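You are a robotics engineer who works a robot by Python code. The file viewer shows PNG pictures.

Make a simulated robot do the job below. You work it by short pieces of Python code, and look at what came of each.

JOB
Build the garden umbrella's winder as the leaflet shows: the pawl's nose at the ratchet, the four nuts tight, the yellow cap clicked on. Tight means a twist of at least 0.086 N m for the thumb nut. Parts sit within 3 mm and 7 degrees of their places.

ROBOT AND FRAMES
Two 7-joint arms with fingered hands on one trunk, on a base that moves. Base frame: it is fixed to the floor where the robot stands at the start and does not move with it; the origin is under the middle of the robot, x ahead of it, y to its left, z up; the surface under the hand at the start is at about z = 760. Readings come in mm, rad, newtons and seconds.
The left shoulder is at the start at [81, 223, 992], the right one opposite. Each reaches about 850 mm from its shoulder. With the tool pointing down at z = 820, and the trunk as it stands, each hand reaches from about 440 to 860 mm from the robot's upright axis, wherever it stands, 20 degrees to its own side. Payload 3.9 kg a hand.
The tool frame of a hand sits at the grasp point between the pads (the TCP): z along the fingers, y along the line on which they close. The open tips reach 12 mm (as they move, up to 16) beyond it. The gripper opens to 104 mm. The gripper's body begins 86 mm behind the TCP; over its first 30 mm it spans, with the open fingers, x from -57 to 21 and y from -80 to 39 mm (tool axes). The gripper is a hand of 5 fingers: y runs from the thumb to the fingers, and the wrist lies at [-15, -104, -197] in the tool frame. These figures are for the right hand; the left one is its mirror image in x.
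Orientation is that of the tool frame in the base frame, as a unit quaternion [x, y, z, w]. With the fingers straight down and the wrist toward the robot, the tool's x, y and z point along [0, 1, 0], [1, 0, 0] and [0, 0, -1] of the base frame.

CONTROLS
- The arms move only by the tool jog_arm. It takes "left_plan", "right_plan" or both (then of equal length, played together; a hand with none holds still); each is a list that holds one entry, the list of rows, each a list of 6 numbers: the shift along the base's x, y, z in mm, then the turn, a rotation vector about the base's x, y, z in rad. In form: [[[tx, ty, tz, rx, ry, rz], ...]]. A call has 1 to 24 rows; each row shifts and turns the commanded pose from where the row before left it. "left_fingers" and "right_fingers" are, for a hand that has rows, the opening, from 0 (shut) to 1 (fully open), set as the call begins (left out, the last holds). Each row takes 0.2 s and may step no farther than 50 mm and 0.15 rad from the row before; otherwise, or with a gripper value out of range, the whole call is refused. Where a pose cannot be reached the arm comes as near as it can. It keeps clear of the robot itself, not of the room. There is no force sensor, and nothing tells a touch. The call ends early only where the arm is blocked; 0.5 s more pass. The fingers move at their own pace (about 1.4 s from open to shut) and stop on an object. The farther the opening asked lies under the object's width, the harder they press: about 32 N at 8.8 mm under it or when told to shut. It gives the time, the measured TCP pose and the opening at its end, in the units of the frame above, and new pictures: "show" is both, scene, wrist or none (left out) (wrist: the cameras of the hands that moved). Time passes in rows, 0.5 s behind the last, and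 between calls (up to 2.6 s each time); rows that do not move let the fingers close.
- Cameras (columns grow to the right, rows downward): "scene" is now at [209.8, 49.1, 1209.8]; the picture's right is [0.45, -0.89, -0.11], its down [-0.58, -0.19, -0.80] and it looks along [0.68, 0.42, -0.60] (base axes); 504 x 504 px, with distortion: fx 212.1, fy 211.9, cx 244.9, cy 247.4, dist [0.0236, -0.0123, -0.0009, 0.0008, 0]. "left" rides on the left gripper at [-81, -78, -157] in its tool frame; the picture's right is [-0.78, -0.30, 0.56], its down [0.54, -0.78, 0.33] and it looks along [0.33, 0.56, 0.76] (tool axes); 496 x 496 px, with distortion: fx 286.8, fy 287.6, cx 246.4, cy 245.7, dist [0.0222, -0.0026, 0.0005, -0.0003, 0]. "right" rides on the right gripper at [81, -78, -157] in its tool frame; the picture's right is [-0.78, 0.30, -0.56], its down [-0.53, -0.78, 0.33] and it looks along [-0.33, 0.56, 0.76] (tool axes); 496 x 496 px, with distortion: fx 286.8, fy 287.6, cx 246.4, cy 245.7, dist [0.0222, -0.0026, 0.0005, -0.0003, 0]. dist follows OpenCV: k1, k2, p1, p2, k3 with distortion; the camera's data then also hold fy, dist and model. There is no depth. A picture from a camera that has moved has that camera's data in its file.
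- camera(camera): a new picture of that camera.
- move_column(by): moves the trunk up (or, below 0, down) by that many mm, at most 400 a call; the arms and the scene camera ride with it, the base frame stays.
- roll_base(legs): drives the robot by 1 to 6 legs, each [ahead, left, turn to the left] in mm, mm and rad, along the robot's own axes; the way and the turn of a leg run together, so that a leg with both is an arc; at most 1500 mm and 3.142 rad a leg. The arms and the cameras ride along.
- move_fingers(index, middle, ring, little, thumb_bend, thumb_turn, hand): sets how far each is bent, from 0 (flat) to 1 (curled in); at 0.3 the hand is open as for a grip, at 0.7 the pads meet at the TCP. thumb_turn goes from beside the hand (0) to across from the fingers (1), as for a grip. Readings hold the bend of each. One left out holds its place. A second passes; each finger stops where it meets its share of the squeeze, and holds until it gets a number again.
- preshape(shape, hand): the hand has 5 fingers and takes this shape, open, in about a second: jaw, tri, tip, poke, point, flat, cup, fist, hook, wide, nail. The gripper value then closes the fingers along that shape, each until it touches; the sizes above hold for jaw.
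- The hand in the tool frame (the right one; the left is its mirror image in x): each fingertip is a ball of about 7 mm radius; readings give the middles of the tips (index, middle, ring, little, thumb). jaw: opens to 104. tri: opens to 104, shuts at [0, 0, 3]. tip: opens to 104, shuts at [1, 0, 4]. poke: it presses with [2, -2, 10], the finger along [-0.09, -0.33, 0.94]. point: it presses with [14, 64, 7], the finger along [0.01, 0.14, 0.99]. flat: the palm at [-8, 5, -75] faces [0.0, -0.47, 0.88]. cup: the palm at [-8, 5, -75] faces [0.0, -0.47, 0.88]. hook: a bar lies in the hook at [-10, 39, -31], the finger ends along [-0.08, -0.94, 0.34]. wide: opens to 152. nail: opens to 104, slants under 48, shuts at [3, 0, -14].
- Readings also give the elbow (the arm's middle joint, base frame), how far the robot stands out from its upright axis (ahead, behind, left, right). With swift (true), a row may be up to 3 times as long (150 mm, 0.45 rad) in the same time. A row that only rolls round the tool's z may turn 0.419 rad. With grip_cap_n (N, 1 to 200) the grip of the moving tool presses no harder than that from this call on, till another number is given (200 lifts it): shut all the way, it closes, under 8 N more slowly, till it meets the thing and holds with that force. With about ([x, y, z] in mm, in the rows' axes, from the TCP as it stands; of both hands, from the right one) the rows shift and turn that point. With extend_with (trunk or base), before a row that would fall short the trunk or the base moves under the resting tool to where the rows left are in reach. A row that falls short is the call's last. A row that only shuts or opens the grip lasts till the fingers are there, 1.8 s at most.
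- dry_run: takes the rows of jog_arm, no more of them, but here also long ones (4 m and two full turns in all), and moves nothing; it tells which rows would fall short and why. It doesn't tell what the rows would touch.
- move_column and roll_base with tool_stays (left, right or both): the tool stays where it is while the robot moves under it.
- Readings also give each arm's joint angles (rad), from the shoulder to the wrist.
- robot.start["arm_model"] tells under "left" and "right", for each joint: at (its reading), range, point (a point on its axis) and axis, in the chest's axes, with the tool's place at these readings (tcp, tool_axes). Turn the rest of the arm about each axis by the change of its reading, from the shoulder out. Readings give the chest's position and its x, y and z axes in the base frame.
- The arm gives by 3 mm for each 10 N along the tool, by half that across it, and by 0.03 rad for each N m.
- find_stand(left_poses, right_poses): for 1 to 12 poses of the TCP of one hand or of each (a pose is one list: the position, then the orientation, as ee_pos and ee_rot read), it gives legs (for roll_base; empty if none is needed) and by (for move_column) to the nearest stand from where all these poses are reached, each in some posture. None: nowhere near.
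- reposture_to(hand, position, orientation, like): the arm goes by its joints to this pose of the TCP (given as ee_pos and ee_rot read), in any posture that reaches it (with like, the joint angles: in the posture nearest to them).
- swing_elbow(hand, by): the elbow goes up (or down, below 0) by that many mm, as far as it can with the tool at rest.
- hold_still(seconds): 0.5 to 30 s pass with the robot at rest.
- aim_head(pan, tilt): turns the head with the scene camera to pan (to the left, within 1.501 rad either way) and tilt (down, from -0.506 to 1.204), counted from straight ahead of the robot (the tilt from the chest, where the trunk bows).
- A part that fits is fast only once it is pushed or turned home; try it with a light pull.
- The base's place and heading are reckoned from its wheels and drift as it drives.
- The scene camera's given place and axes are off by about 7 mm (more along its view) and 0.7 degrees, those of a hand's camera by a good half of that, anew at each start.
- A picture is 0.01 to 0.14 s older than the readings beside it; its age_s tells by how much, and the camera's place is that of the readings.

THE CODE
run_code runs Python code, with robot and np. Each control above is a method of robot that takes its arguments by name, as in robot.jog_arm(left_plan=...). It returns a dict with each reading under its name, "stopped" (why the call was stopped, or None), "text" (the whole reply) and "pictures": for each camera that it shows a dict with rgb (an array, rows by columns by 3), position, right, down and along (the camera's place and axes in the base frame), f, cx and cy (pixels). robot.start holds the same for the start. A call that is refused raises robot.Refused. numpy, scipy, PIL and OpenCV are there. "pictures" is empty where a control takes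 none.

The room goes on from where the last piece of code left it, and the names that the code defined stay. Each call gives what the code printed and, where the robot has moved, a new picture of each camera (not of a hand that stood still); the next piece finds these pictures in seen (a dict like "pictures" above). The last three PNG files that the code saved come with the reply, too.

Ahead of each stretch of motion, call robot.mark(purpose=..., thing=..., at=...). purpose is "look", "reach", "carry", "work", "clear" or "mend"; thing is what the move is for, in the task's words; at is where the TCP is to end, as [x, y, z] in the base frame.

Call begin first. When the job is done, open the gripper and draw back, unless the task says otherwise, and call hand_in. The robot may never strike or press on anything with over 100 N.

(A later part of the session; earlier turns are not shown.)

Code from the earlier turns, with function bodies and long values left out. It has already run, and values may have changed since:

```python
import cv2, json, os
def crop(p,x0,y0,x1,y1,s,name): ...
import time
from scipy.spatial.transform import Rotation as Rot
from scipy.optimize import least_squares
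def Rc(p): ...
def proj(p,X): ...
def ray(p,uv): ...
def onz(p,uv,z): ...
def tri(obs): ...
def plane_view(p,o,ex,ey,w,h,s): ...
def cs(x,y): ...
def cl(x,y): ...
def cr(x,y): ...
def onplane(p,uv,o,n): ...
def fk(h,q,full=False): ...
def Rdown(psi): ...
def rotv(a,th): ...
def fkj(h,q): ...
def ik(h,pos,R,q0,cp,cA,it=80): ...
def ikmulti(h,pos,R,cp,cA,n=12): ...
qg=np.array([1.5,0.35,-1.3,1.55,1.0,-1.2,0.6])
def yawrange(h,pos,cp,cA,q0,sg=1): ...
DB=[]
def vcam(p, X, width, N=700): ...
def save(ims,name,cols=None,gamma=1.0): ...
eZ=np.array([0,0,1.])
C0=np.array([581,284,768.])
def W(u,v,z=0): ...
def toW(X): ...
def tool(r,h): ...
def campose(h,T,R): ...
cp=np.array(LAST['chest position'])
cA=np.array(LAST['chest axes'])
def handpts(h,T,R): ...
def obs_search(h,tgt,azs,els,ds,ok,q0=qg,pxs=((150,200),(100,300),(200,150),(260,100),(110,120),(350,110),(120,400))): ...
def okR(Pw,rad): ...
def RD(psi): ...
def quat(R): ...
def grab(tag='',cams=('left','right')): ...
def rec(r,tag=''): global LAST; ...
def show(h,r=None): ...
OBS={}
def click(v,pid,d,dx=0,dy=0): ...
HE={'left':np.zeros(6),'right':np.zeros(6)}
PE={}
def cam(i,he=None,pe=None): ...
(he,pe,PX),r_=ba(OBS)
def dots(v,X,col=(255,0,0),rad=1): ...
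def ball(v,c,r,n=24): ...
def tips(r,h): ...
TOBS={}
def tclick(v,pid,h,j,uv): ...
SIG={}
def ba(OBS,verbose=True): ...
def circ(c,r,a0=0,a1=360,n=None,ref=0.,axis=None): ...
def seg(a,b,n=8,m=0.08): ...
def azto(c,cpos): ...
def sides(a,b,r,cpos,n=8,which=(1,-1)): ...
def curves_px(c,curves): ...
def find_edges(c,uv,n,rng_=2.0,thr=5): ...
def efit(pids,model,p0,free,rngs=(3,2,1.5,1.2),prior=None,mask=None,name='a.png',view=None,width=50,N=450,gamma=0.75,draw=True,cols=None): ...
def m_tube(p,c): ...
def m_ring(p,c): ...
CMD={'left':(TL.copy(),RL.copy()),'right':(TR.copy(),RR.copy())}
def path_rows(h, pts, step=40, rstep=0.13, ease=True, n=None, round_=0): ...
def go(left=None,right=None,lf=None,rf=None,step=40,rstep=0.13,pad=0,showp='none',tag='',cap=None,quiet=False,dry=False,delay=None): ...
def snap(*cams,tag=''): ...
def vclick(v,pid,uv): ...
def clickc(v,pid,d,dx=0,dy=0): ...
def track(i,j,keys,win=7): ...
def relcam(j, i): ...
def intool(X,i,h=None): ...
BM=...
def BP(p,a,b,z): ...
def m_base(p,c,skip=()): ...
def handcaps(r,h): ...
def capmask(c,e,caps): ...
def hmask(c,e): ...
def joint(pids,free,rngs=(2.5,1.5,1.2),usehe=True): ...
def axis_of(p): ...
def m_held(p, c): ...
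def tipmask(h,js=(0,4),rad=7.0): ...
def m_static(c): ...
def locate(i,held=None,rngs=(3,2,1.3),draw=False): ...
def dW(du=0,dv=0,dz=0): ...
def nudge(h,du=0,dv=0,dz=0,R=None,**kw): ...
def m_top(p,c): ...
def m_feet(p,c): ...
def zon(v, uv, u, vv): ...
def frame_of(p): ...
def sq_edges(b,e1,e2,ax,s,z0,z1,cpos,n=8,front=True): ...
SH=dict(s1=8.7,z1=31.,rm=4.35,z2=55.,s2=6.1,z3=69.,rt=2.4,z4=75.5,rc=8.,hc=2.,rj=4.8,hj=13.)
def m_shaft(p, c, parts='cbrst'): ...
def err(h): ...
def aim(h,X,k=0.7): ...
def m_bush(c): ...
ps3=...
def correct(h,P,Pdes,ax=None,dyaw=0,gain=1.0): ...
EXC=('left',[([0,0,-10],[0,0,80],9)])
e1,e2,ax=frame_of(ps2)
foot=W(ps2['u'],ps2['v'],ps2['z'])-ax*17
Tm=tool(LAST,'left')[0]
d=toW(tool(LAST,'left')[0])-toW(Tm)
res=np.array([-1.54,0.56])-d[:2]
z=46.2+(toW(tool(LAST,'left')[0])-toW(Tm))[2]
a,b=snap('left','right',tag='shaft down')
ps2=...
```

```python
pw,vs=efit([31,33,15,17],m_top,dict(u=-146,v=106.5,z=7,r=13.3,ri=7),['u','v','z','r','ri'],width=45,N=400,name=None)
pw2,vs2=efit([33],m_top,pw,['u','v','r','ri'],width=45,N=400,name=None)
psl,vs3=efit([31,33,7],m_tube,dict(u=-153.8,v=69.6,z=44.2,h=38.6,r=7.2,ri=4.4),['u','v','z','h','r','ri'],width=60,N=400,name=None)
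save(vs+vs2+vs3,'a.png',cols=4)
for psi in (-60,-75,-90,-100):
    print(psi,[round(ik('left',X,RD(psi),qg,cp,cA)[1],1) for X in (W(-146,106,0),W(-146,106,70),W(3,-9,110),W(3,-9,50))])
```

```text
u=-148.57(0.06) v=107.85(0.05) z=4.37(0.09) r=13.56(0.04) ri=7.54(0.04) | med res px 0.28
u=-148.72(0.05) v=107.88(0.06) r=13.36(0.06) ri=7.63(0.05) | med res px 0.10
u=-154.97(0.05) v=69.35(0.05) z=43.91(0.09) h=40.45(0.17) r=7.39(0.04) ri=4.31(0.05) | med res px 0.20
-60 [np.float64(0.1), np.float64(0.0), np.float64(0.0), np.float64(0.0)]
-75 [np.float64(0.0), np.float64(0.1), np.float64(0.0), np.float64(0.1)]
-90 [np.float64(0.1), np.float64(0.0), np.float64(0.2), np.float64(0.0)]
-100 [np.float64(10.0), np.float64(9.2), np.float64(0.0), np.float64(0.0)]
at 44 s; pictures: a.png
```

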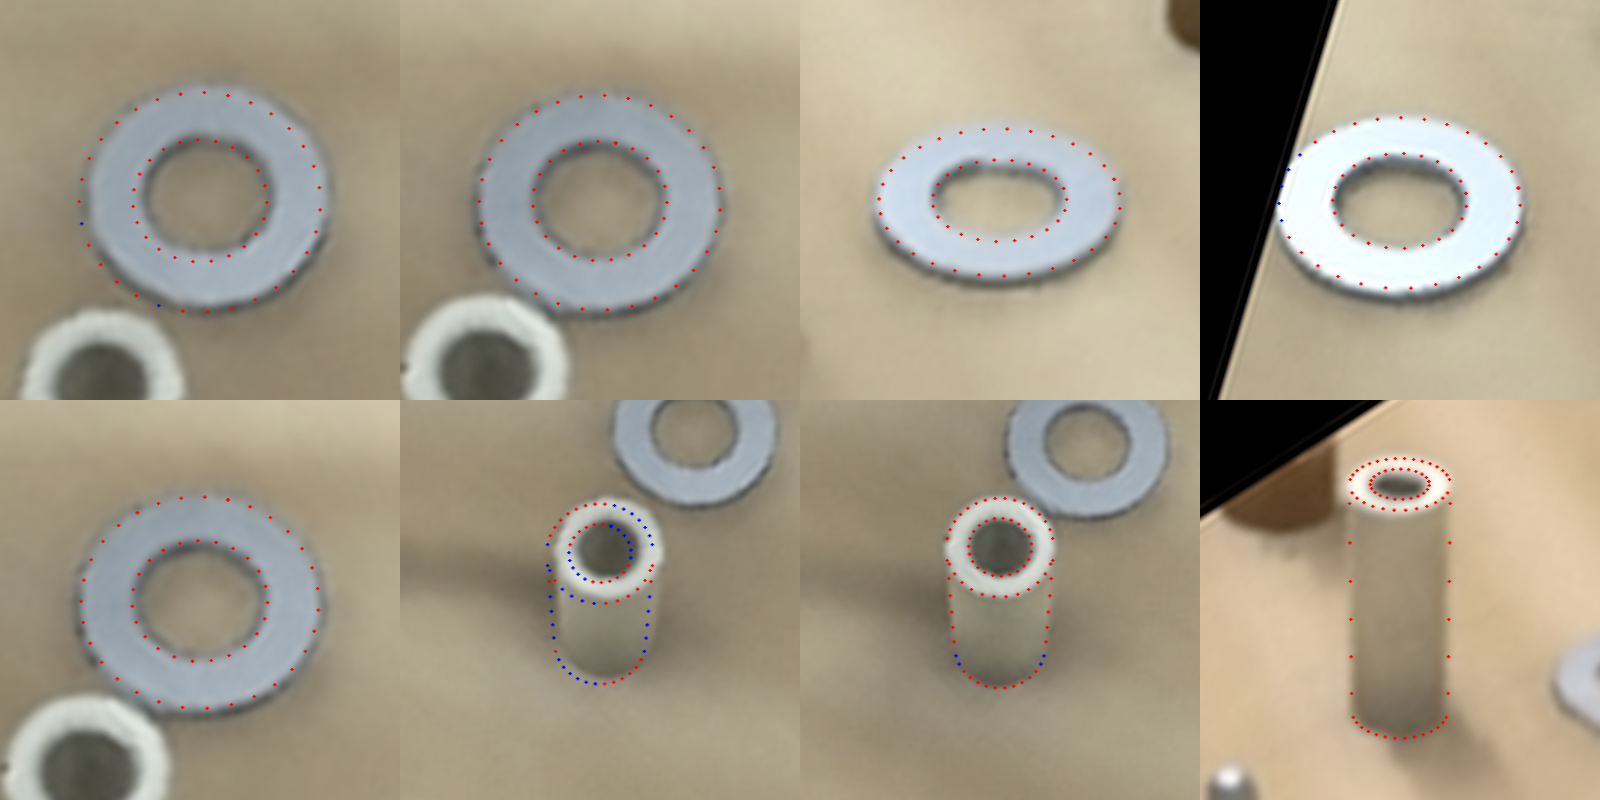

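```python
robot.mark(purpose='clear',thing='the shaft',at=W(0,-9,125).round().tolist())
T0=CMD['left'][0]
go(left=[(T0+dW(0,0,2),None)],lf=0.2,pad=2,quiet=True)
robot.mark(purpose='reach',thing='the washer',at=W(-147.5,107.3,5).round().tolist())
go(left=[(T0+dW(0,0,18),None),(T0+dW(-2,1,40),RD(0)),(W(-70,50,128),RD(-40)),(W(-135,98,100),RD(-75)),(W(-147.5,107.3,75),RD(-80))],step=[16,22,35,35,20],rstep=0.14)
r=rec(robot.preshape(shape='nail',hand='left')); show('left'); print(r['left_fingertips'],r['left_bend'])
a,b=snap('left','right',tag='pre washer')
```

```text
left t 48.4 W [-147.   107.7   75.6] psi -80.2 tilt 0.3 w 23.8 q [1.733, 0.323, -0.988, 0.661, 1.653, -1.538, -1.082] stopped None
   err(meas-cmd) uvz [0.5 0.4 0.6] rot mrad [-3.  4. -3.] tips [[-0.9, 16.2, 4.4], [9.2, -4.4, -46.8], [-0.2, -17.7, 2.4]]
left t 49.3 W [-146.9  107.9   75.6] psi -80.1 tilt 0.3 w 95.9 q [1.735, 0.323, -0.988, 0.661, 1.653, -1.536, -1.08] stopped None
[[0.2, 56.3, 3.2], [9.2, -4.4, -46.8], [25.1, -6.9, -55.0], [37.2, -8.1, -61.8], [-0.1, -59.0, 2.2]] [0.32, 0.93, 0.95, 0.97, 0.33, 0.98]
pic 42 left pre washer
pic 43 right pre washer
at 50 s; pictures: scene, left
```

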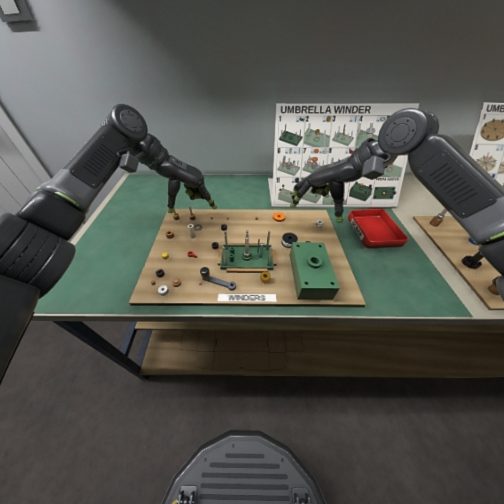

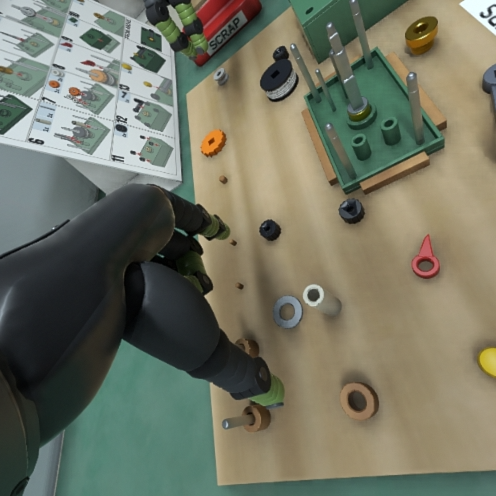

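```python
OCC=[(W(2.9,-9,26),W(2.9,-9,104),8)]
def autopt(i,k,model,p0,free=('u','v'),rngs=(3,2,1.5,1.2),sig=0.25,mask=None):
    import io,contextlib
    with contextlib.redirect_stdout(io.StringIO()): p,vs=efit([i],model,p0,list(free),rngs=rngs,name=None,width=50,N=260,mask=mask)
    OBS[(i,k)]=proj(cam(i),W(p['u'],p['v'],p['z']))[0]; SIG[(i,k)]=sig; print(i,k,round(p['u'],1),round(p['v'],1),end='; '); return vs[0]
vs=[]
for i in (31,33,42,15,17,7,5): vs.append(autopt(i,'washer',m_top,dict(u=-147.3,v=107.3,z=6.5,r=13.4,ri=7.6),rngs=(4,3,2,1.3)))
for i in (31,33,42,7,5): vs.append(autopt(i,'sleeve',m_top,dict(u=-154.3,v=69.4,z=44,r=7.3,ri=4.3),rngs=(3,2,1.3)))
sp=toW(PX['spool'])
for i in (42,7,9,11,15,23,34,40): vs.append(autopt(i,'spool',m_top,dict(u=sp[0],v=sp[1],z=sp[2],r=21.2),rngs=(3,2,1.3)))
save(vs,'a.png',cols=5)
```

```text
31 washer -147.7 107.8; 33 washer -148.6 106.8; 42 washer -145.8 106.9; 15 washer -146.6 106.7; 17 washer -146.3 107.2; 7 washer -147.3 106.5; 5 washer -146.9 107.4; 31 sleeve -153.9 70.4; 33 sleeve -154.9 69.3; 42 sleeve -155.0 69.6; 7 sleeve -154.5 68.9; 5 sleeve -152.6 69.3; 42 spool 115.3 48.5; 7 spool 119.5 48.5; 9 spool 118.0 48.4; 11 spool 118.0 48.9; 15 spool 118.4 48.9; 23 spool 117.9 47.3; 34 spool 118.7 48.0; 40 spool 118.9 47.8;
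at 50 s; pictures: a.png
```

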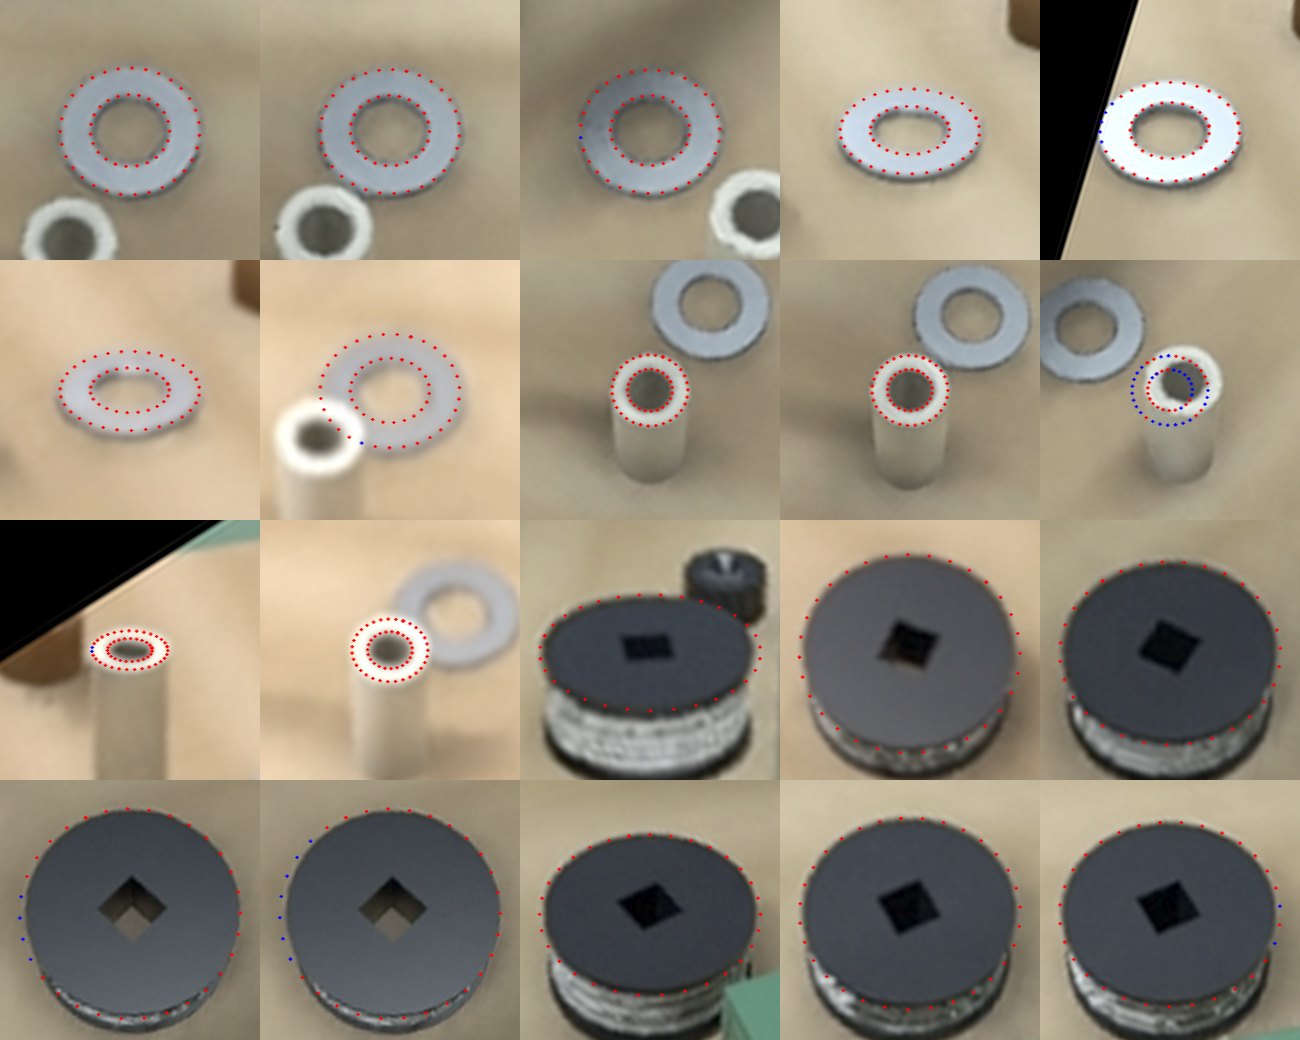

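```python
def joint(pids,free,rngs=(2,1.3),pesig=(.8,.8,.8,2,2,2)):
    names=sorted({k for _,k in OBS if sum(1 for _,kk in OBS if kk==k)>1}); O={a:b for a,b in OBS.items() if a[1] in names}
    allp=sorted({i for i,_ in O}|{i for i,_,_ in TOBS}|set(pids)); KS={i:[k for j,k in O if j==i] for i in allp}
    nP=6*len(allp); nX=3*len(names); pesig=np.array(pesig)
    for rg in rngs:
        E={}
        for i in pids:
            c=cam(i); uv,n=curves_px(c,m_base(BM,c,PSK.get(i,()))); e,w=find_edges(c,uv,n,rg); E[i]=(e,n,w*hmask(c,e)*(capmask(c,e,OCC) if i>39 else 1),c)
        cache={}
        def block(i,x):
            j=allp.index(i); he=x[:6] if DB[i]['cam']=='left' else x[6:12]; pe=x[12+6*j:18+6*j]; X=x[12+nP:12+nP+nX].reshape(-1,3)
            c=cam(i,he,pe); ks=KS[i]; out=[pe/pesig]
            if ks: out.append(((proj(c,X[[names.index(k) for k in ks]])-np.array([O[(i,k)] for k in ks]))/np.array([SIG.get((i,k),0.4) for k in ks])[:,None]).ravel())
            for (ii,h,jj),uv in TOBS.items():
                if ii==i: out.append((proj(cam(i,he,np.zeros(6)) if h==DB[i]['cam'] else c,tips(DB[i]['read'],h)[jj])[0]-uv)/(1.2 if h==DB[i]['cam'] else 1.8))
            if i in E:
                key=(i,x[12+nP+nX:].tobytes())
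                if key not in cache: cache[key]=np.vstack(m_base(dict(BM,**dict(zip(free,x[12+nP+nX:]))),E[i][3],PSK.get(i,())))
                e,n,w,_=E[i]; out.append((w*((proj(c,cache[key])-e)*n).sum(1)/0.5)[w>0])
            return np.concatenate(out)
        x=np.r_[HE['left'],HE['right'],np.ravel([PE.get(i,np.zeros(6)) for i in allp]),np.ravel([PX[k] if k in PX else tri([(cam(i),O[(i,kk)]) for i,kk in O if kk==k])[0] for k in names]),[BM[k] for k in free]]
        for it in range(3):
            sg=np.tile([2.5,2.5,2.5,5,5,5],2); H=np.zeros((len(x),)*2); g=np.zeros(len(x)); H[:12,:12]=np.diag(1/sg**2); g[:12]=x[:12]/sg**2
            for j,i in enumerate(allp):
                idx=list(range(6) if DB[i]['cam']=='left' else range(6,12))+list(range(12+6*j,18+6*j))+[12+nP+3*names.index(k)+m for k in KS[i] for m in range(3)]+(list(range(12+nP+nX,len(x))) if i in E else [])
                f0=block(i,x); J=np.zeros((len(f0),len(idx)))
                for m,k in enumerate(idx):
                    x2=x.copy(); x2[k]+=1e-3; J[:,m]=(block(i,x2)-f0)/1e-3
                w=1/np.sqrt(1+(f0/1.0)**2); w[:6]=1
                H[np.ix_(idx,idx)]+=J.T@(J*w[:,None]); g[idx]+=J.T@(w*f0)
            x=x-np.linalg.solve(H+1e-6*np.eye(len(x)),g)
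        HE.update(left=x[:6].copy(),right=x[6:12].copy()); PE.update({i:x[12+6*j:18+6*j].copy() for j,i in enumerate(allp)}); PX.update(zip(names,x[12+nP:12+nP+nX].reshape(-1,3))); BM.update(zip(free,x[12+nP+nX:]))
    sd=np.sqrt(np.diag(np.linalg.inv(H+1e-6*np.eye(len(x)))))
    print({k:v.round(1).tolist() for k,v in HE.items()},'sd',sd[:12].round(1)); print({k:round(float(v),2) for k,v in BM.items()}); print('PE rms',np.sqrt(np.mean([PE[i]**2 for i in allp],0)).round(2))
    bad=[(i,k,(proj(cam(i),PX[k])[0]-uv).round(1).tolist()) for (i,k),uv in O.items() if np.abs(proj(cam(i),PX[k])[0]-uv).max()>1.2]; print('bad',bad)
PSK={i:('ring',) for i in (34,35,36,37,38,39,40,41,42,43)}
autopt(42,'sleeve',m_top,dict(u=-152.5,v=67.5,z=44,r=7.3,ri=4.3))
for i in (42,7,9,11,15,23,34,40): autopt(i,'spool',m_top,dict(u=sp[0],v=sp[1],z=sp[2],r=20.6),free=('u','v','r'),sig=0.35)
locate(42,rngs=(5,3,2,1.3))
t0=time.time()
joint([5,7,9,11,23,24,29,34,35,40,42,43],['u','v','yaw','zr','L','Wd','t','su','sv','rs','rr','rri','zring','bu','bv','zb','rb','rbi','pu','pv','zp','rp','nu','nv','rn','rtop'])
print(time.time()-t0)
for k in ('washer','sleeve','spool','ratchet','ax1','ax2','sBL','sFR','bush'): print(k,toW(PX[k]).round(1))
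print({i:PE[i].round(1).tolist() for i in (31,33,42)})
```

```text
42 sleeve -151.9 69.2; 42 spool 116.0 49.0; 7 spool 118.9 49.0; 9 spool 117.8 48.5; 11 spool 118.6 49.1; 15 spool 119.0 48.8; 23 spool 118.2 48.2; 34 spool 118.7 48.7; 40 spool 118.7 48.3; locate 42 left [-0.6 -0.9  0.1 -0.1 -0.3  2. ] n 250 med px 0.18
{'left': [-2.8, -5.2, 2.3, -5.3, -3.9, 12.8], 'right': [2.9, 0.2, -3.3, 3.0, -4.8, -0.1]} sd [0.5 0.5 0.7 1.4 1.2 1.3 0.6 0.6 0.8 1.5 1.2 1.6]
{'u': 2.27, 'v': -10.18, 'yaw': 0.47, 'zf': 9.95, 'zr': 15.35, 'L': 65.65, 'Wd': 38.8, 't': 2.32, 'su': 53.99, 'sv': 27.03, 'zs': 76.0, 'rs': 2.94, 'rr': 12.47, 'rri': 9.89, 'zring': 16.42, 'bu': -39.23, 'bv': 12.04, 'zb': 29.81, 'rb': 5.87, 'rbi': 3.4, 'pu': 35.9, 'pv': -0.06, 'zp': 59.49, 'rp': 4.01, 'nu': 29.48, 'nv': 17.52, 'zn': 58.0, 'rn': 1.92, 'z0': 5.0, 'rtop': 2.7}
PE rms [0.43 0.61 0.37 0.68 0.76 0.67]
bad [(9, 'cBR', [-1.3, -0.3]), (23, 'sBR', [0.3, -1.2])]
13.677559614181519
washer [-146.9  106.3    6.9]
sleeve [-153.3   68.4   45.2]
spool [119.2  48.4  23.8]
ratchet [101.6 158.   11.5]
ax1 [-218.7  147.5   52.3]
ax2 [-168.7  148.3   52.3]
sBL [-51.9  16.4  75.4]
sFR [ 56.4 -36.7  75.5]
bush [29.5 99.5 20.1]
{31: [-0.4, -0.3, -0.1, -0.1, -0.1, -0.2], 33: [0.6, -1.2, 0.1, -0.4, -0.1, 0.1], 42: [-0.3, 0.1, -0.1, 0.5, -0.7, 1.0]}
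at 50 s; pictures: none, as the robot has not moved
```

```python
BM['zf']=9.15; BM['zs']=75.4; ZB=5.2
pS,vs=efit([42,43],m_shaft,dict(SH,u=2.2,v=-10.1,z=27.2,yaw=0.5,tu=0,tv=0,parts='cbrst'),['u','v','z','yaw','tu','tv'],rngs=(2,1.5,1.2),width=100,N=500,name='b.png')
go(left=[(W(-146.9,106.3,22),None)],lf=0.36,step=9,pad=1)
a,b=snap('left','right',tag='washer between')
print(LAST['left_bend'],LAST['left_fingertips'])
tp=tips(LAST,'left'); vs=[vcam(cam(i),W(-146.9,106.3,20),100,700) for i in (a,b)]
for v in vs:
    for j in (0,4): dots(v,ball(v,tp[j],6.5),(0,255,255))
    dots(v,circ(PX['washer'],13.4))
save(vs,'a.png',gamma=0.8)
```

```text
u=1.93(0.10) v=-10.15(0.05) z=26.91(0.08) yaw=0.27(0.58) tu=-0.53(0.18) tv=0.30(0.07) | med res px 0.17
left t 51.4 W [-147.8  107.3   23.2] psi -80.1 tilt 0.3 w 36.2 q [1.653, 0.349, -1.035, 0.707, 1.679, -1.45, -1.108] stopped None
   err(meas-cmd) uvz [-0.9  1.   1.2] rot mrad [-3.  4. -1.] tips [[-1.8, 24.3, -13.2], [8.2, -3.5, -48.2], [-0.8, -25.4, -16.2]]
pic 44 left washer between
pic 45 right washer between
[0.68, 0.93, 0.95, 0.96, 0.47, 1.0] [[-1.8, 24.3, -13.2], [8.2, -3.5, -48.2], [25.0, -6.8, -55.7], [36.7, -8.8, -62.1], [-0.8, -25.4, -16.2]]
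at 51 s; pictures: scene, left, b.png, a.png
```

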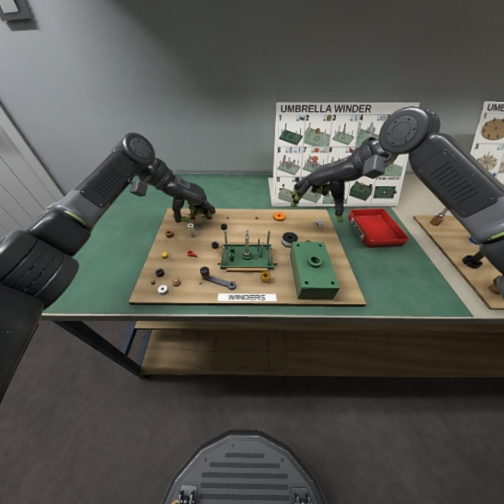

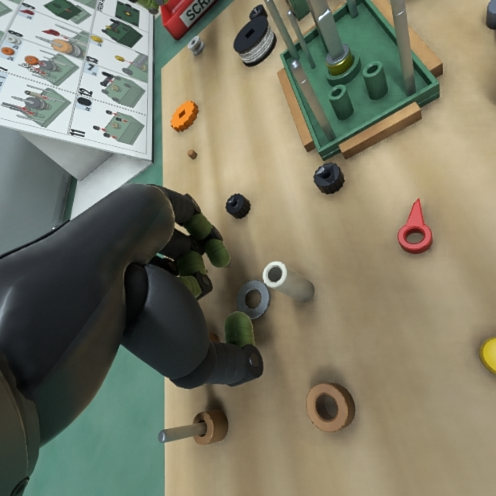

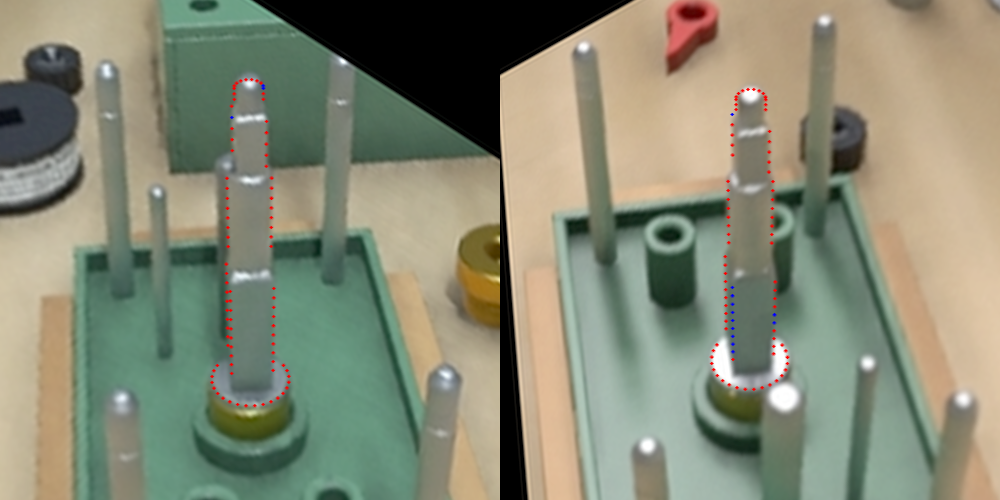

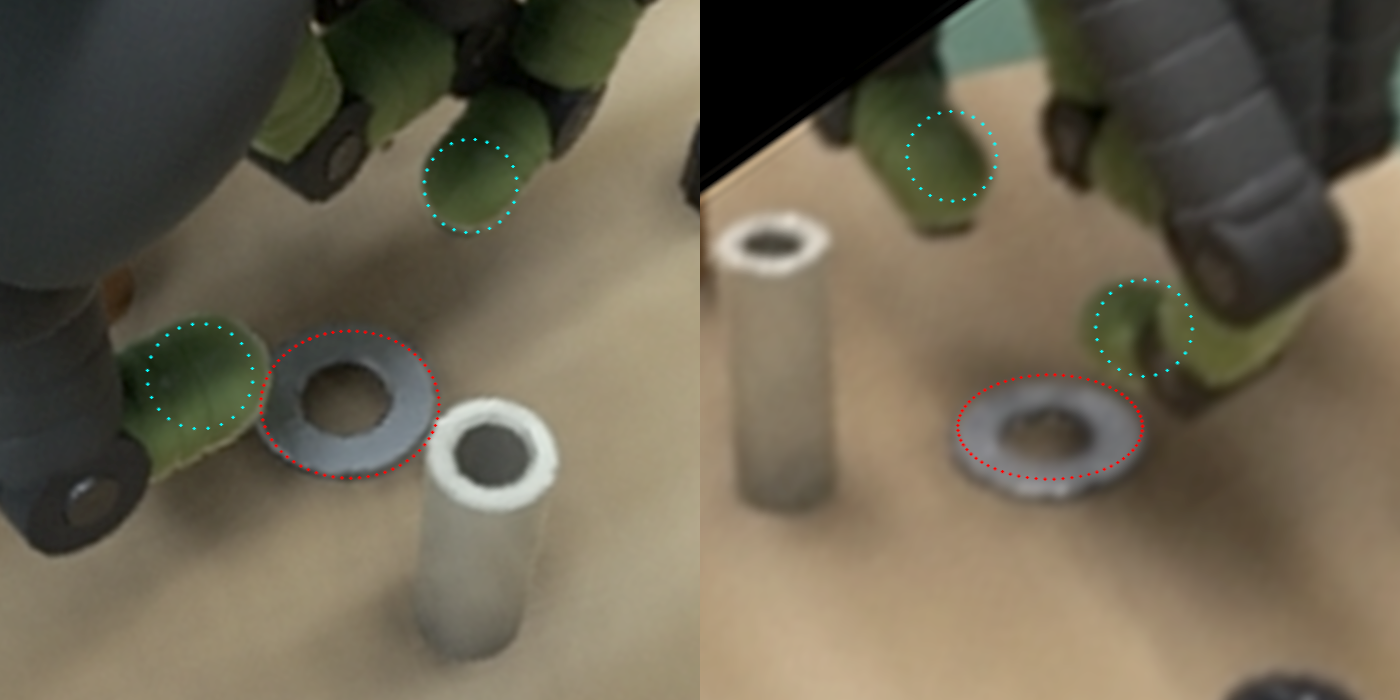

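```python
SKIP={'ring'}; MORE=[]
locate(44)
pw,_=efit([44],m_top,dict(u=-146.9,v=106.3,z=6.8,r=13.4,ri=7.6),['u','v'],draw=False,mask=tipmask('left',rad=8.5))
def truetool(i):
    T,R=tool(DB[i]['read'],DB[i]['cam']); pe=PE.get(i,np.zeros(6)); return T+pe[:3],Rot.from_rotvec(pe[3:]*1e-3).as_matrix()@R
def intool(X,i):
    T,R=truetool(i); return (np.asarray(X)-T)@R
X=W(pw['u'],pw['v'],pw['z']); print('in tool',intool(X,44).round(1),'true TCP',toW(truetool(44)[0]).round(1),'cmd',toW(CMD['left'][0]))
Rn=RD(-83); Tn=X-Rn@[-1.8,-0.5,0]+(CMD['left'][0]-truetool(44)[0]); Tn[2]=C0[2]-2.0
print(toW(Tn))
go(left=[(Tn+dW(0,0,9),Rn),(Tn,None)],step=[8,3],pad=1)
a,b=snap('left','right',tag='nails down')
locate(a); locate(b); print('true TCP',toW(truetool(a)[0]).round(1))
pw,v1=efit([a],m_top,pw,['u','v'],mask=tipmask('left',rad=8.5),width=80,N=700,name=None); print(intool(W(pw['u'],pw['v'],pw['z']),a).round(1))
v2=vcam(cam(b),W(-146.9,106.3,20),100,700); save(v1+[v2],'a.png')
```

```text
locate 44 left [-1.1 -0.4 -0.5  0.8 -1.5  1.3] n 223 med px 0.21
u=-146.72(0.09) v=106.48(0.08) | med res px 0.15
in tool [ 0.2  0.8 15.9] true TCP [-147.5  106.1   22.7] cmd [-146.9  106.3   22. ]
[-145.83003431  108.48062505   -2.        ]
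left t 53.2 W [-147.   110.1   -0.9] psi -82.8 tilt 0.1 w 37.4 q [1.637, 0.302, -1.03, 0.599, 1.677, -1.457, -1.229] stopped None
   err(meas-cmd) uvz [-1.1  1.6  1.1] rot mrad [-2. -0.  3.] tips [[-1.8, 26.0, -14.2], [9.6, -3.9, -47.1], [-0.9, -26.4, -14.6]]
pic 46 left nails down
pic 47 right nails down
locate 46 left [-0.6  0.5  0.1 -1.3 -1.5 -1.6] n 188 med px 0.25
locate 47 right [ 0.7  0.7  0.5 -0.5 -1.4 -0.4] n 245 med px 0.20
true TCP [-147.6  109.6   -0.8]
u=-146.62(0.06) v=107.09(0.06) | med res px 0.12
[-2.6  0.6 -7.6]
at 53 s; pictures: scene, left, a.png
```

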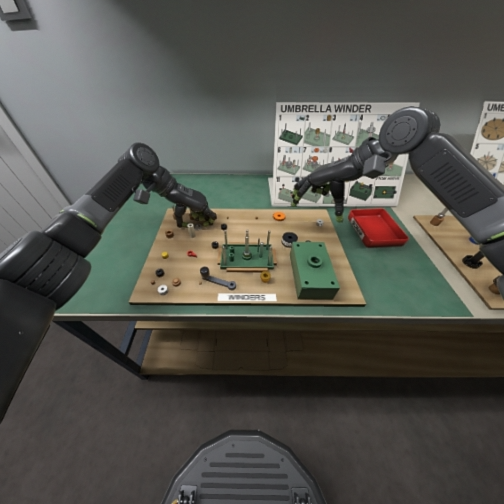

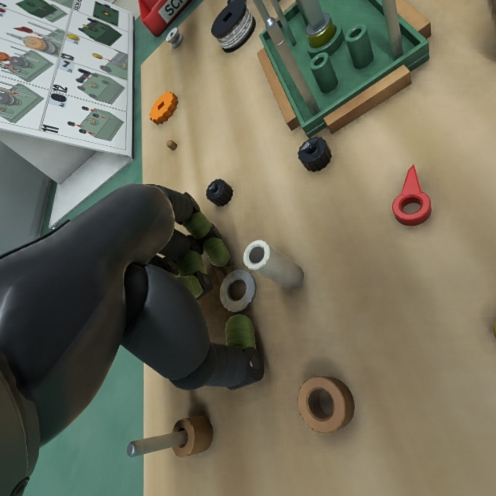

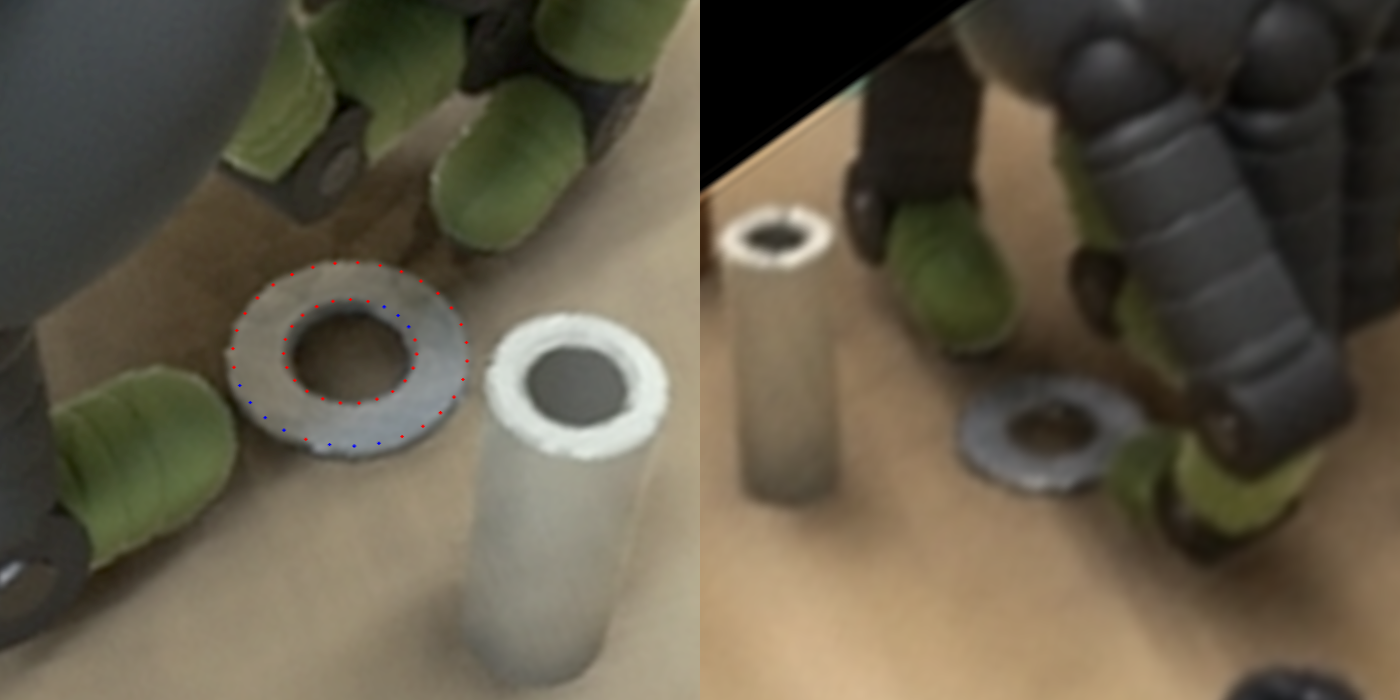

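```python
def relz(i,j,pts):
    # shift of the camera from picture i to j, from fixed points tracked in the image
    a=cv2.cvtColor(DB[i]['rgb'],cv2.COLOR_RGB2GRAY); b=cv2.cvtColor(DB[j]['rgb'],cv2.COLOR_RGB2GRAY); c=cam(i)
    uv=proj(c,pts).astype(np.float32); p1,st,er=cv2.calcOpticalFlowPyrLK(a,b,uv,None,winSize=(25,25),maxLevel=2); ok=st.ravel()>0
    def f(x):
        c2=dict(c); c2['position']=c['position']+x[:3]; M=Rc(c)@Rot.from_rotvec(x[3:]*1e-3).as_matrix().T; c2.update(right=M[0],down=M[1],along=M[2])
        return np.r_[((proj(c2,pts)-p1)[ok]/0.15).ravel(),x[3:]/4]
    r=least_squares(f,np.zeros(6),loss='soft_l1'); T=truetool(i)[0]
    d=r.x[:3]+np.cross(r.x[3:]*1e-3,T-c['position']); print('TCP moved uvz',(toW(C0+d)).round(2),'rot',r.x[3:].round(1),'res',np.abs(r.fun).mean().round(2))
FIX=np.array([PX['washer'],PX['sleeve'],PX['ratchet'],PX['spool'],W(-219,70.5,16),W(-148,8,11),W(-70,107,17),W(-88,33,17),PX['ax1'],W(-63,28,15)])
a0=a
nudge('left',0,0,-2,step=2,pad=1)
a,=snap('left',tag='nails down 2'); relz(a0,a,FIX)
```

```text
left t 53.8 W [-147.3  109.7   -2.6] psi -82.8 tilt 0.3 w 37.7 q [1.632, 0.305, -1.03, 0.609, 1.676, -1.454, -1.223] stopped None
   err(meas-cmd) uvz [-1.5  1.3  1.4] rot mrad [-4.  1.  3.] tips [[-1.8, 26.0, -14.2], [9.6, -3.9, -47.1], [-0.9, -26.4, -14.6]]
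pic 48 left nails down 2
TCP moved uvz [ 0.21 -1.06 -1.43] rot [-0.4  0.4  0.2] res 0.45
at 54 s; pictures: scene
```

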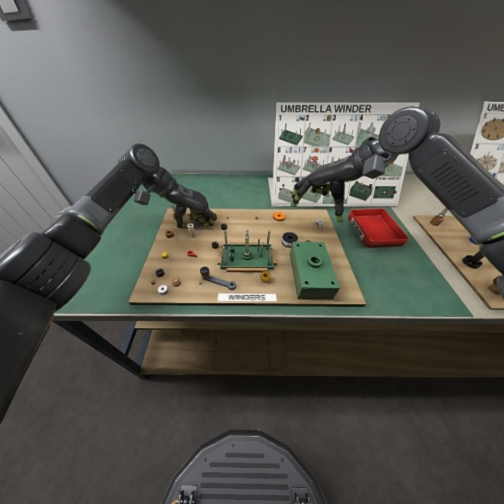

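```python
a0=a; locate(a0)
nudge('left',0,0,-1.5,step=2,pad=1)
a,=snap('left',tag='nails down 3'); relz(a0,a,FIX); locate(a)
pw,v1=efit([a],m_top,pw,['u','v'],mask=tipmask('left',rad=8.5),width=90,N=600,name=None); print(intool(W(pw['u'],pw['v'],pw['z']),a).round(1))
save([vcam(cam(46),W(pw['u'],pw['v'],pw['z']),90,600)]+v1,'a.png')
```

```text
locate 48 left [-1.1 -0.2  0.3 -1.7 -4.7 -0.7] n 181 med px 0.21
left t 54.4 W [-145.7  108.8   -3.3] psi -82.8 tilt 0.2 w 37.5 q [1.63, 0.305, -1.028, 0.611, 1.676, -1.452, -1.222] stopped None
   err(meas-cmd) uvz [0.1 0.3 2.2] rot mrad [-4. -1.  3.] tips [[-2.2, 25.3, -15.1], [9.6, -3.9, -47.1], [-0.9, -26.4, -14.6]]
pic 49 left nails down 3
TCP moved uvz [ 1.19 -0.08 -0.58] rot [-0.7 -1.3  0.6] res 0.61
locate 49 left [-0.4  0.1  0.2 -0.5 -1.1 -0.4] n 180 med px 0.26
u=-146.54(0.06) v=106.87(0.06) | med res px 0.11
[-1.5 -0.7 -9.9]
at 54 s; pictures: scene, a.png
```

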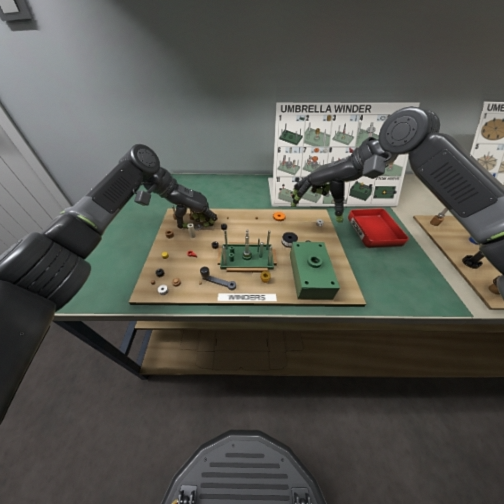

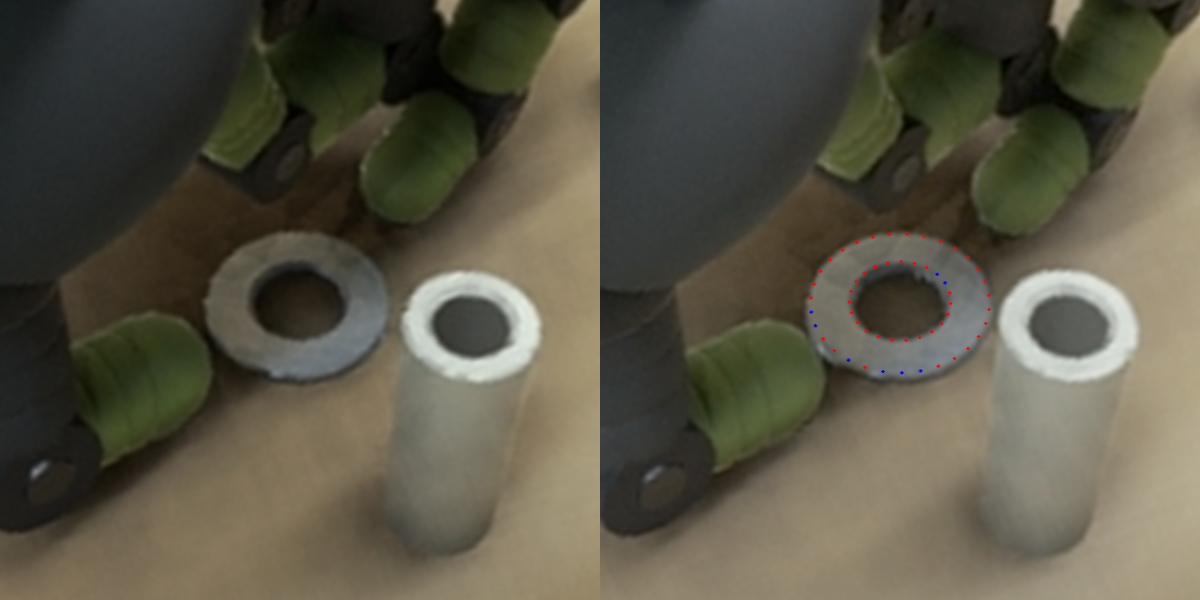

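```python
go(left=[],lf=0,cap=5,pad=1)
a1,=snap('left',tag='washer shut')
robot.mark(purpose='carry',thing='the washer',at=W(2,-10,48).round().tolist())
nudge('left',0,0,24,step=8,pad=1)
a,b=snap('left','right',tag='washer lifted')
save([vcam(cam(a1),W(-146.5,107,8),80,500),vcam(cam(a),W(-146.5,107,30),80,500),vcam(cam(b),W(-146.5,107,30),80,500)],'a.png',gamma=0.7)
```

```text
left t 55.2 W [-145.   108.6   -2.4] psi -82.8 tilt 0.2 w 28.3 q [1.63, 0.304, -1.028, 0.613, 1.676, -1.452, -1.222] stopped None
   err(meas-cmd) uvz [0.9 0.1 3.1] rot mrad [-4. -1.  3.] tips [[-2.4, 20.1, -14.0], [9.6, -3.9, -47.1], [-2.3, -20.4, -14.8]]
pic 50 left washer shut
left t 56.4 W [-145.   110.3   18.8] psi -82.8 tilt 0.1 w 21.5 q [1.662, 0.307, -1.019, 0.625, 1.67, -1.484, -1.192] stopped None
   err(meas-cmd) uvz [0.8 1.8 0.3] rot mrad [-2. -0.  3.] tips [[-2.8, 18.5, -13.4], [8.8, -3.3, -55.3], [-2.8, -19.5, -15.1]]
pic 51 left washer lifted
pic 52 right washer lifted
at 56 s; pictures: scene, left, a.png
```

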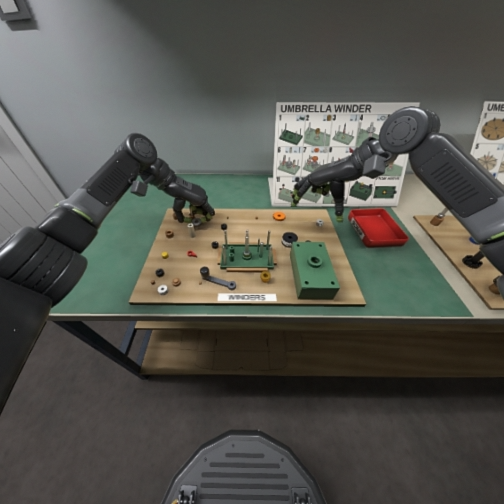

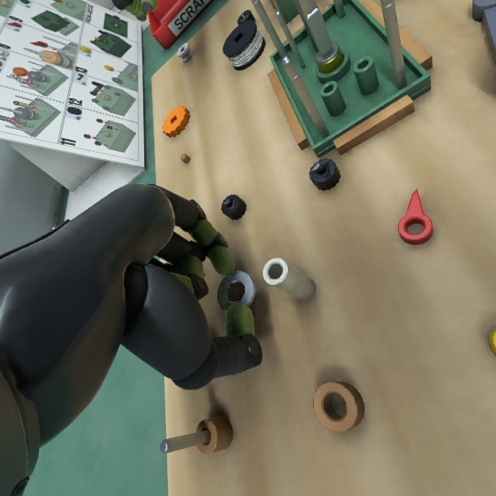

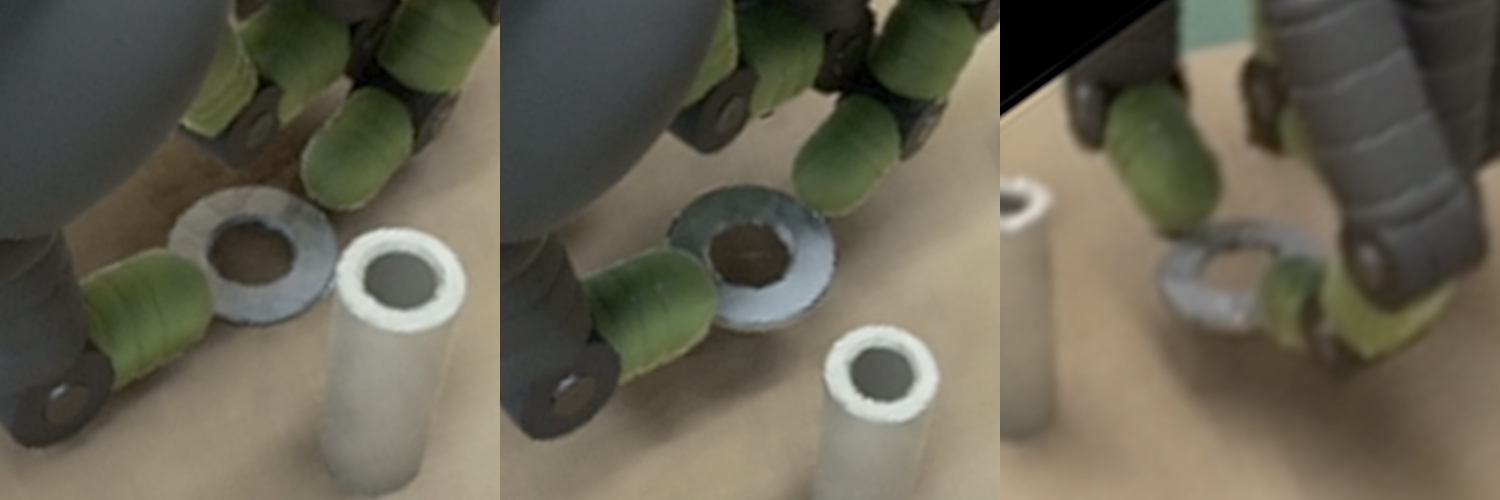

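```python
def nailmask(h):
    def m(c,e):
        tp=tips(c['read'],h); T,R=tool(c['read'],h)
        return capmask(c,e,[(tp[0],tp[0]+R@[0,14,-5],7.3),(tp[4],tp[4]+R@[0,-14,-5],9)])
    return m
a,b=snap('left','right',tag='washer lifted rest')
locate(a); locate(b)
T,R=truetool(a); X=toW(T+R@[-1.5,-0.7,-10])
pw,vs=efit([a,b],m_top,dict(u=X[0],v=X[1],z=X[2],r=13.4,ri=7.6,tu=0,tv=0),['u','v','z','tu','tv'],mask=nailmask('left'),width=60,N=600,prior=dict(tu=(0,8),tv=(0,8)))
WT=intool(W(pw['u'],pw['v'],pw['z']),a); print(WT.round(1),(axis_of(pw)@R).round(3))
```

```text
pic 53 left washer lifted rest
pic 54 right washer lifted rest
locate 53 left [ 0.3  0.1  0.1  0.4 -0.3 -0.9] n 116 med px 0.24
locate 54 right [ 0.1 -0.5  0.6 -0.8 -1.2 -0.4] n 244 med px 0.20
u=-144.91(0.13) v=109.16(0.12) z=26.92(0.17) tu=1.40(0.98) tv=-7.26(0.65) | med res px 0.22
[-1.5 -0.  -8.1] [-0.128  0.01  -0.992]
at 56 s; pictures: a.png
```

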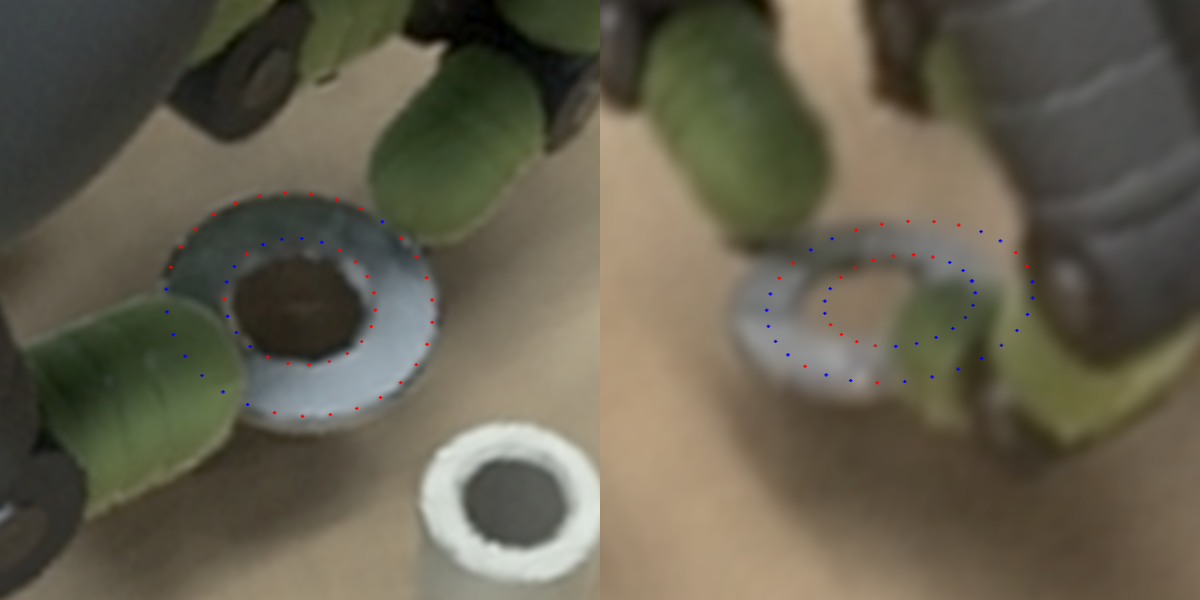

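```python
T0=CMD['left'][0]; Rn=RD(-12); Tn=W(1.4,-9.9,112)-Rn@[-1.5,-0.3,-9.5]
go(left=[(T0+dW(0,0,36),None),(W(-125,92,95),RD(-72)),(W(-50,30,118),RD(-35)),(Tn+dW(-5,4,10),Rn),(Tn,None)],step=[12,24,30,25,7],rstep=0.12,pad=1)
```

```text
left t 61.4 W [  0.5  -9.4 102.7] psi -12.1 tilt 0.2 w 21.5 q [1.772, 0.354, -1.265, 1.726, 0.983, -1.566, 1.066] stopped None
   err(meas-cmd) uvz [ 0.5 -0.1  0.2] rot mrad [ 3. -0. -1.] tips [[-2.8, 18.5, -13.4], [9.7, -1.5, -57.2], [-2.8, -19.5, -15.1]]
at 61 s; pictures: scene, left
```

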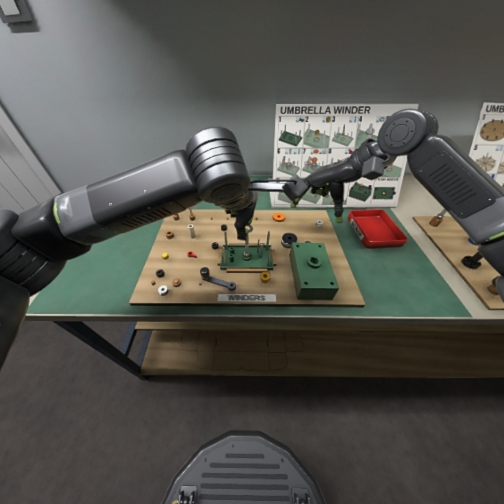

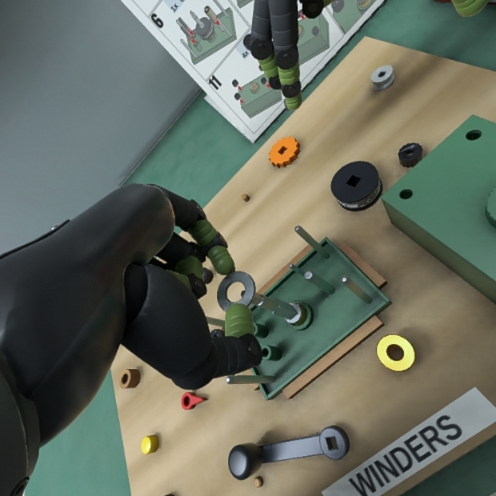

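```python
a,b=snap('left','right',tag='washer over shaft')
EXW=('left',[([0,0,-9],[0,0,-9],15)])
for i in (a,b): locate(i,EXW)
T,R=truetool(a); X=toW(T+R@[-1.5,-0.3,-9.5]); print(X)
pw,vs=efit([a,b],m_top,dict(u=X[0],v=X[1],z=X[2],r=13.4,ri=7.6,tu=0,tv=0),['u','v','z','tu','tv'],mask=nailmask('left'),width=80,N=700,prior=dict(tu=(0,8),tv=(0,8)),view=W(2,-10,105),name=None)
print(intool(W(pw['u'],pw['v'],pw['z']),a).round(1))
for v in vs: dots(v,np.vstack(m_shaft(dict(pS,parts='rst'),v)),(0,255,255))
save(vs,'a.png')
```

```text
pic 55 left washer over shaft
pic 56 right washer over shaft
locate 55 left [-0.   0.4 -0.2  0.1  0.4  0.7] n 169 med px 0.11
locate 56 right [ 0.1 -0.4  0.5 -1.9 -1.1  0.1] n 233 med px 0.21
[  1.52107533  -9.92145868 112.01202024]
u=1.74(0.14) v=-10.40(0.07) z=111.33(0.13) tu=6.14(0.37) tv=-2.00(0.47) | med res px 0.19
[-1.8 -0.7 -8.8]
at 61 s; pictures: a.png
```

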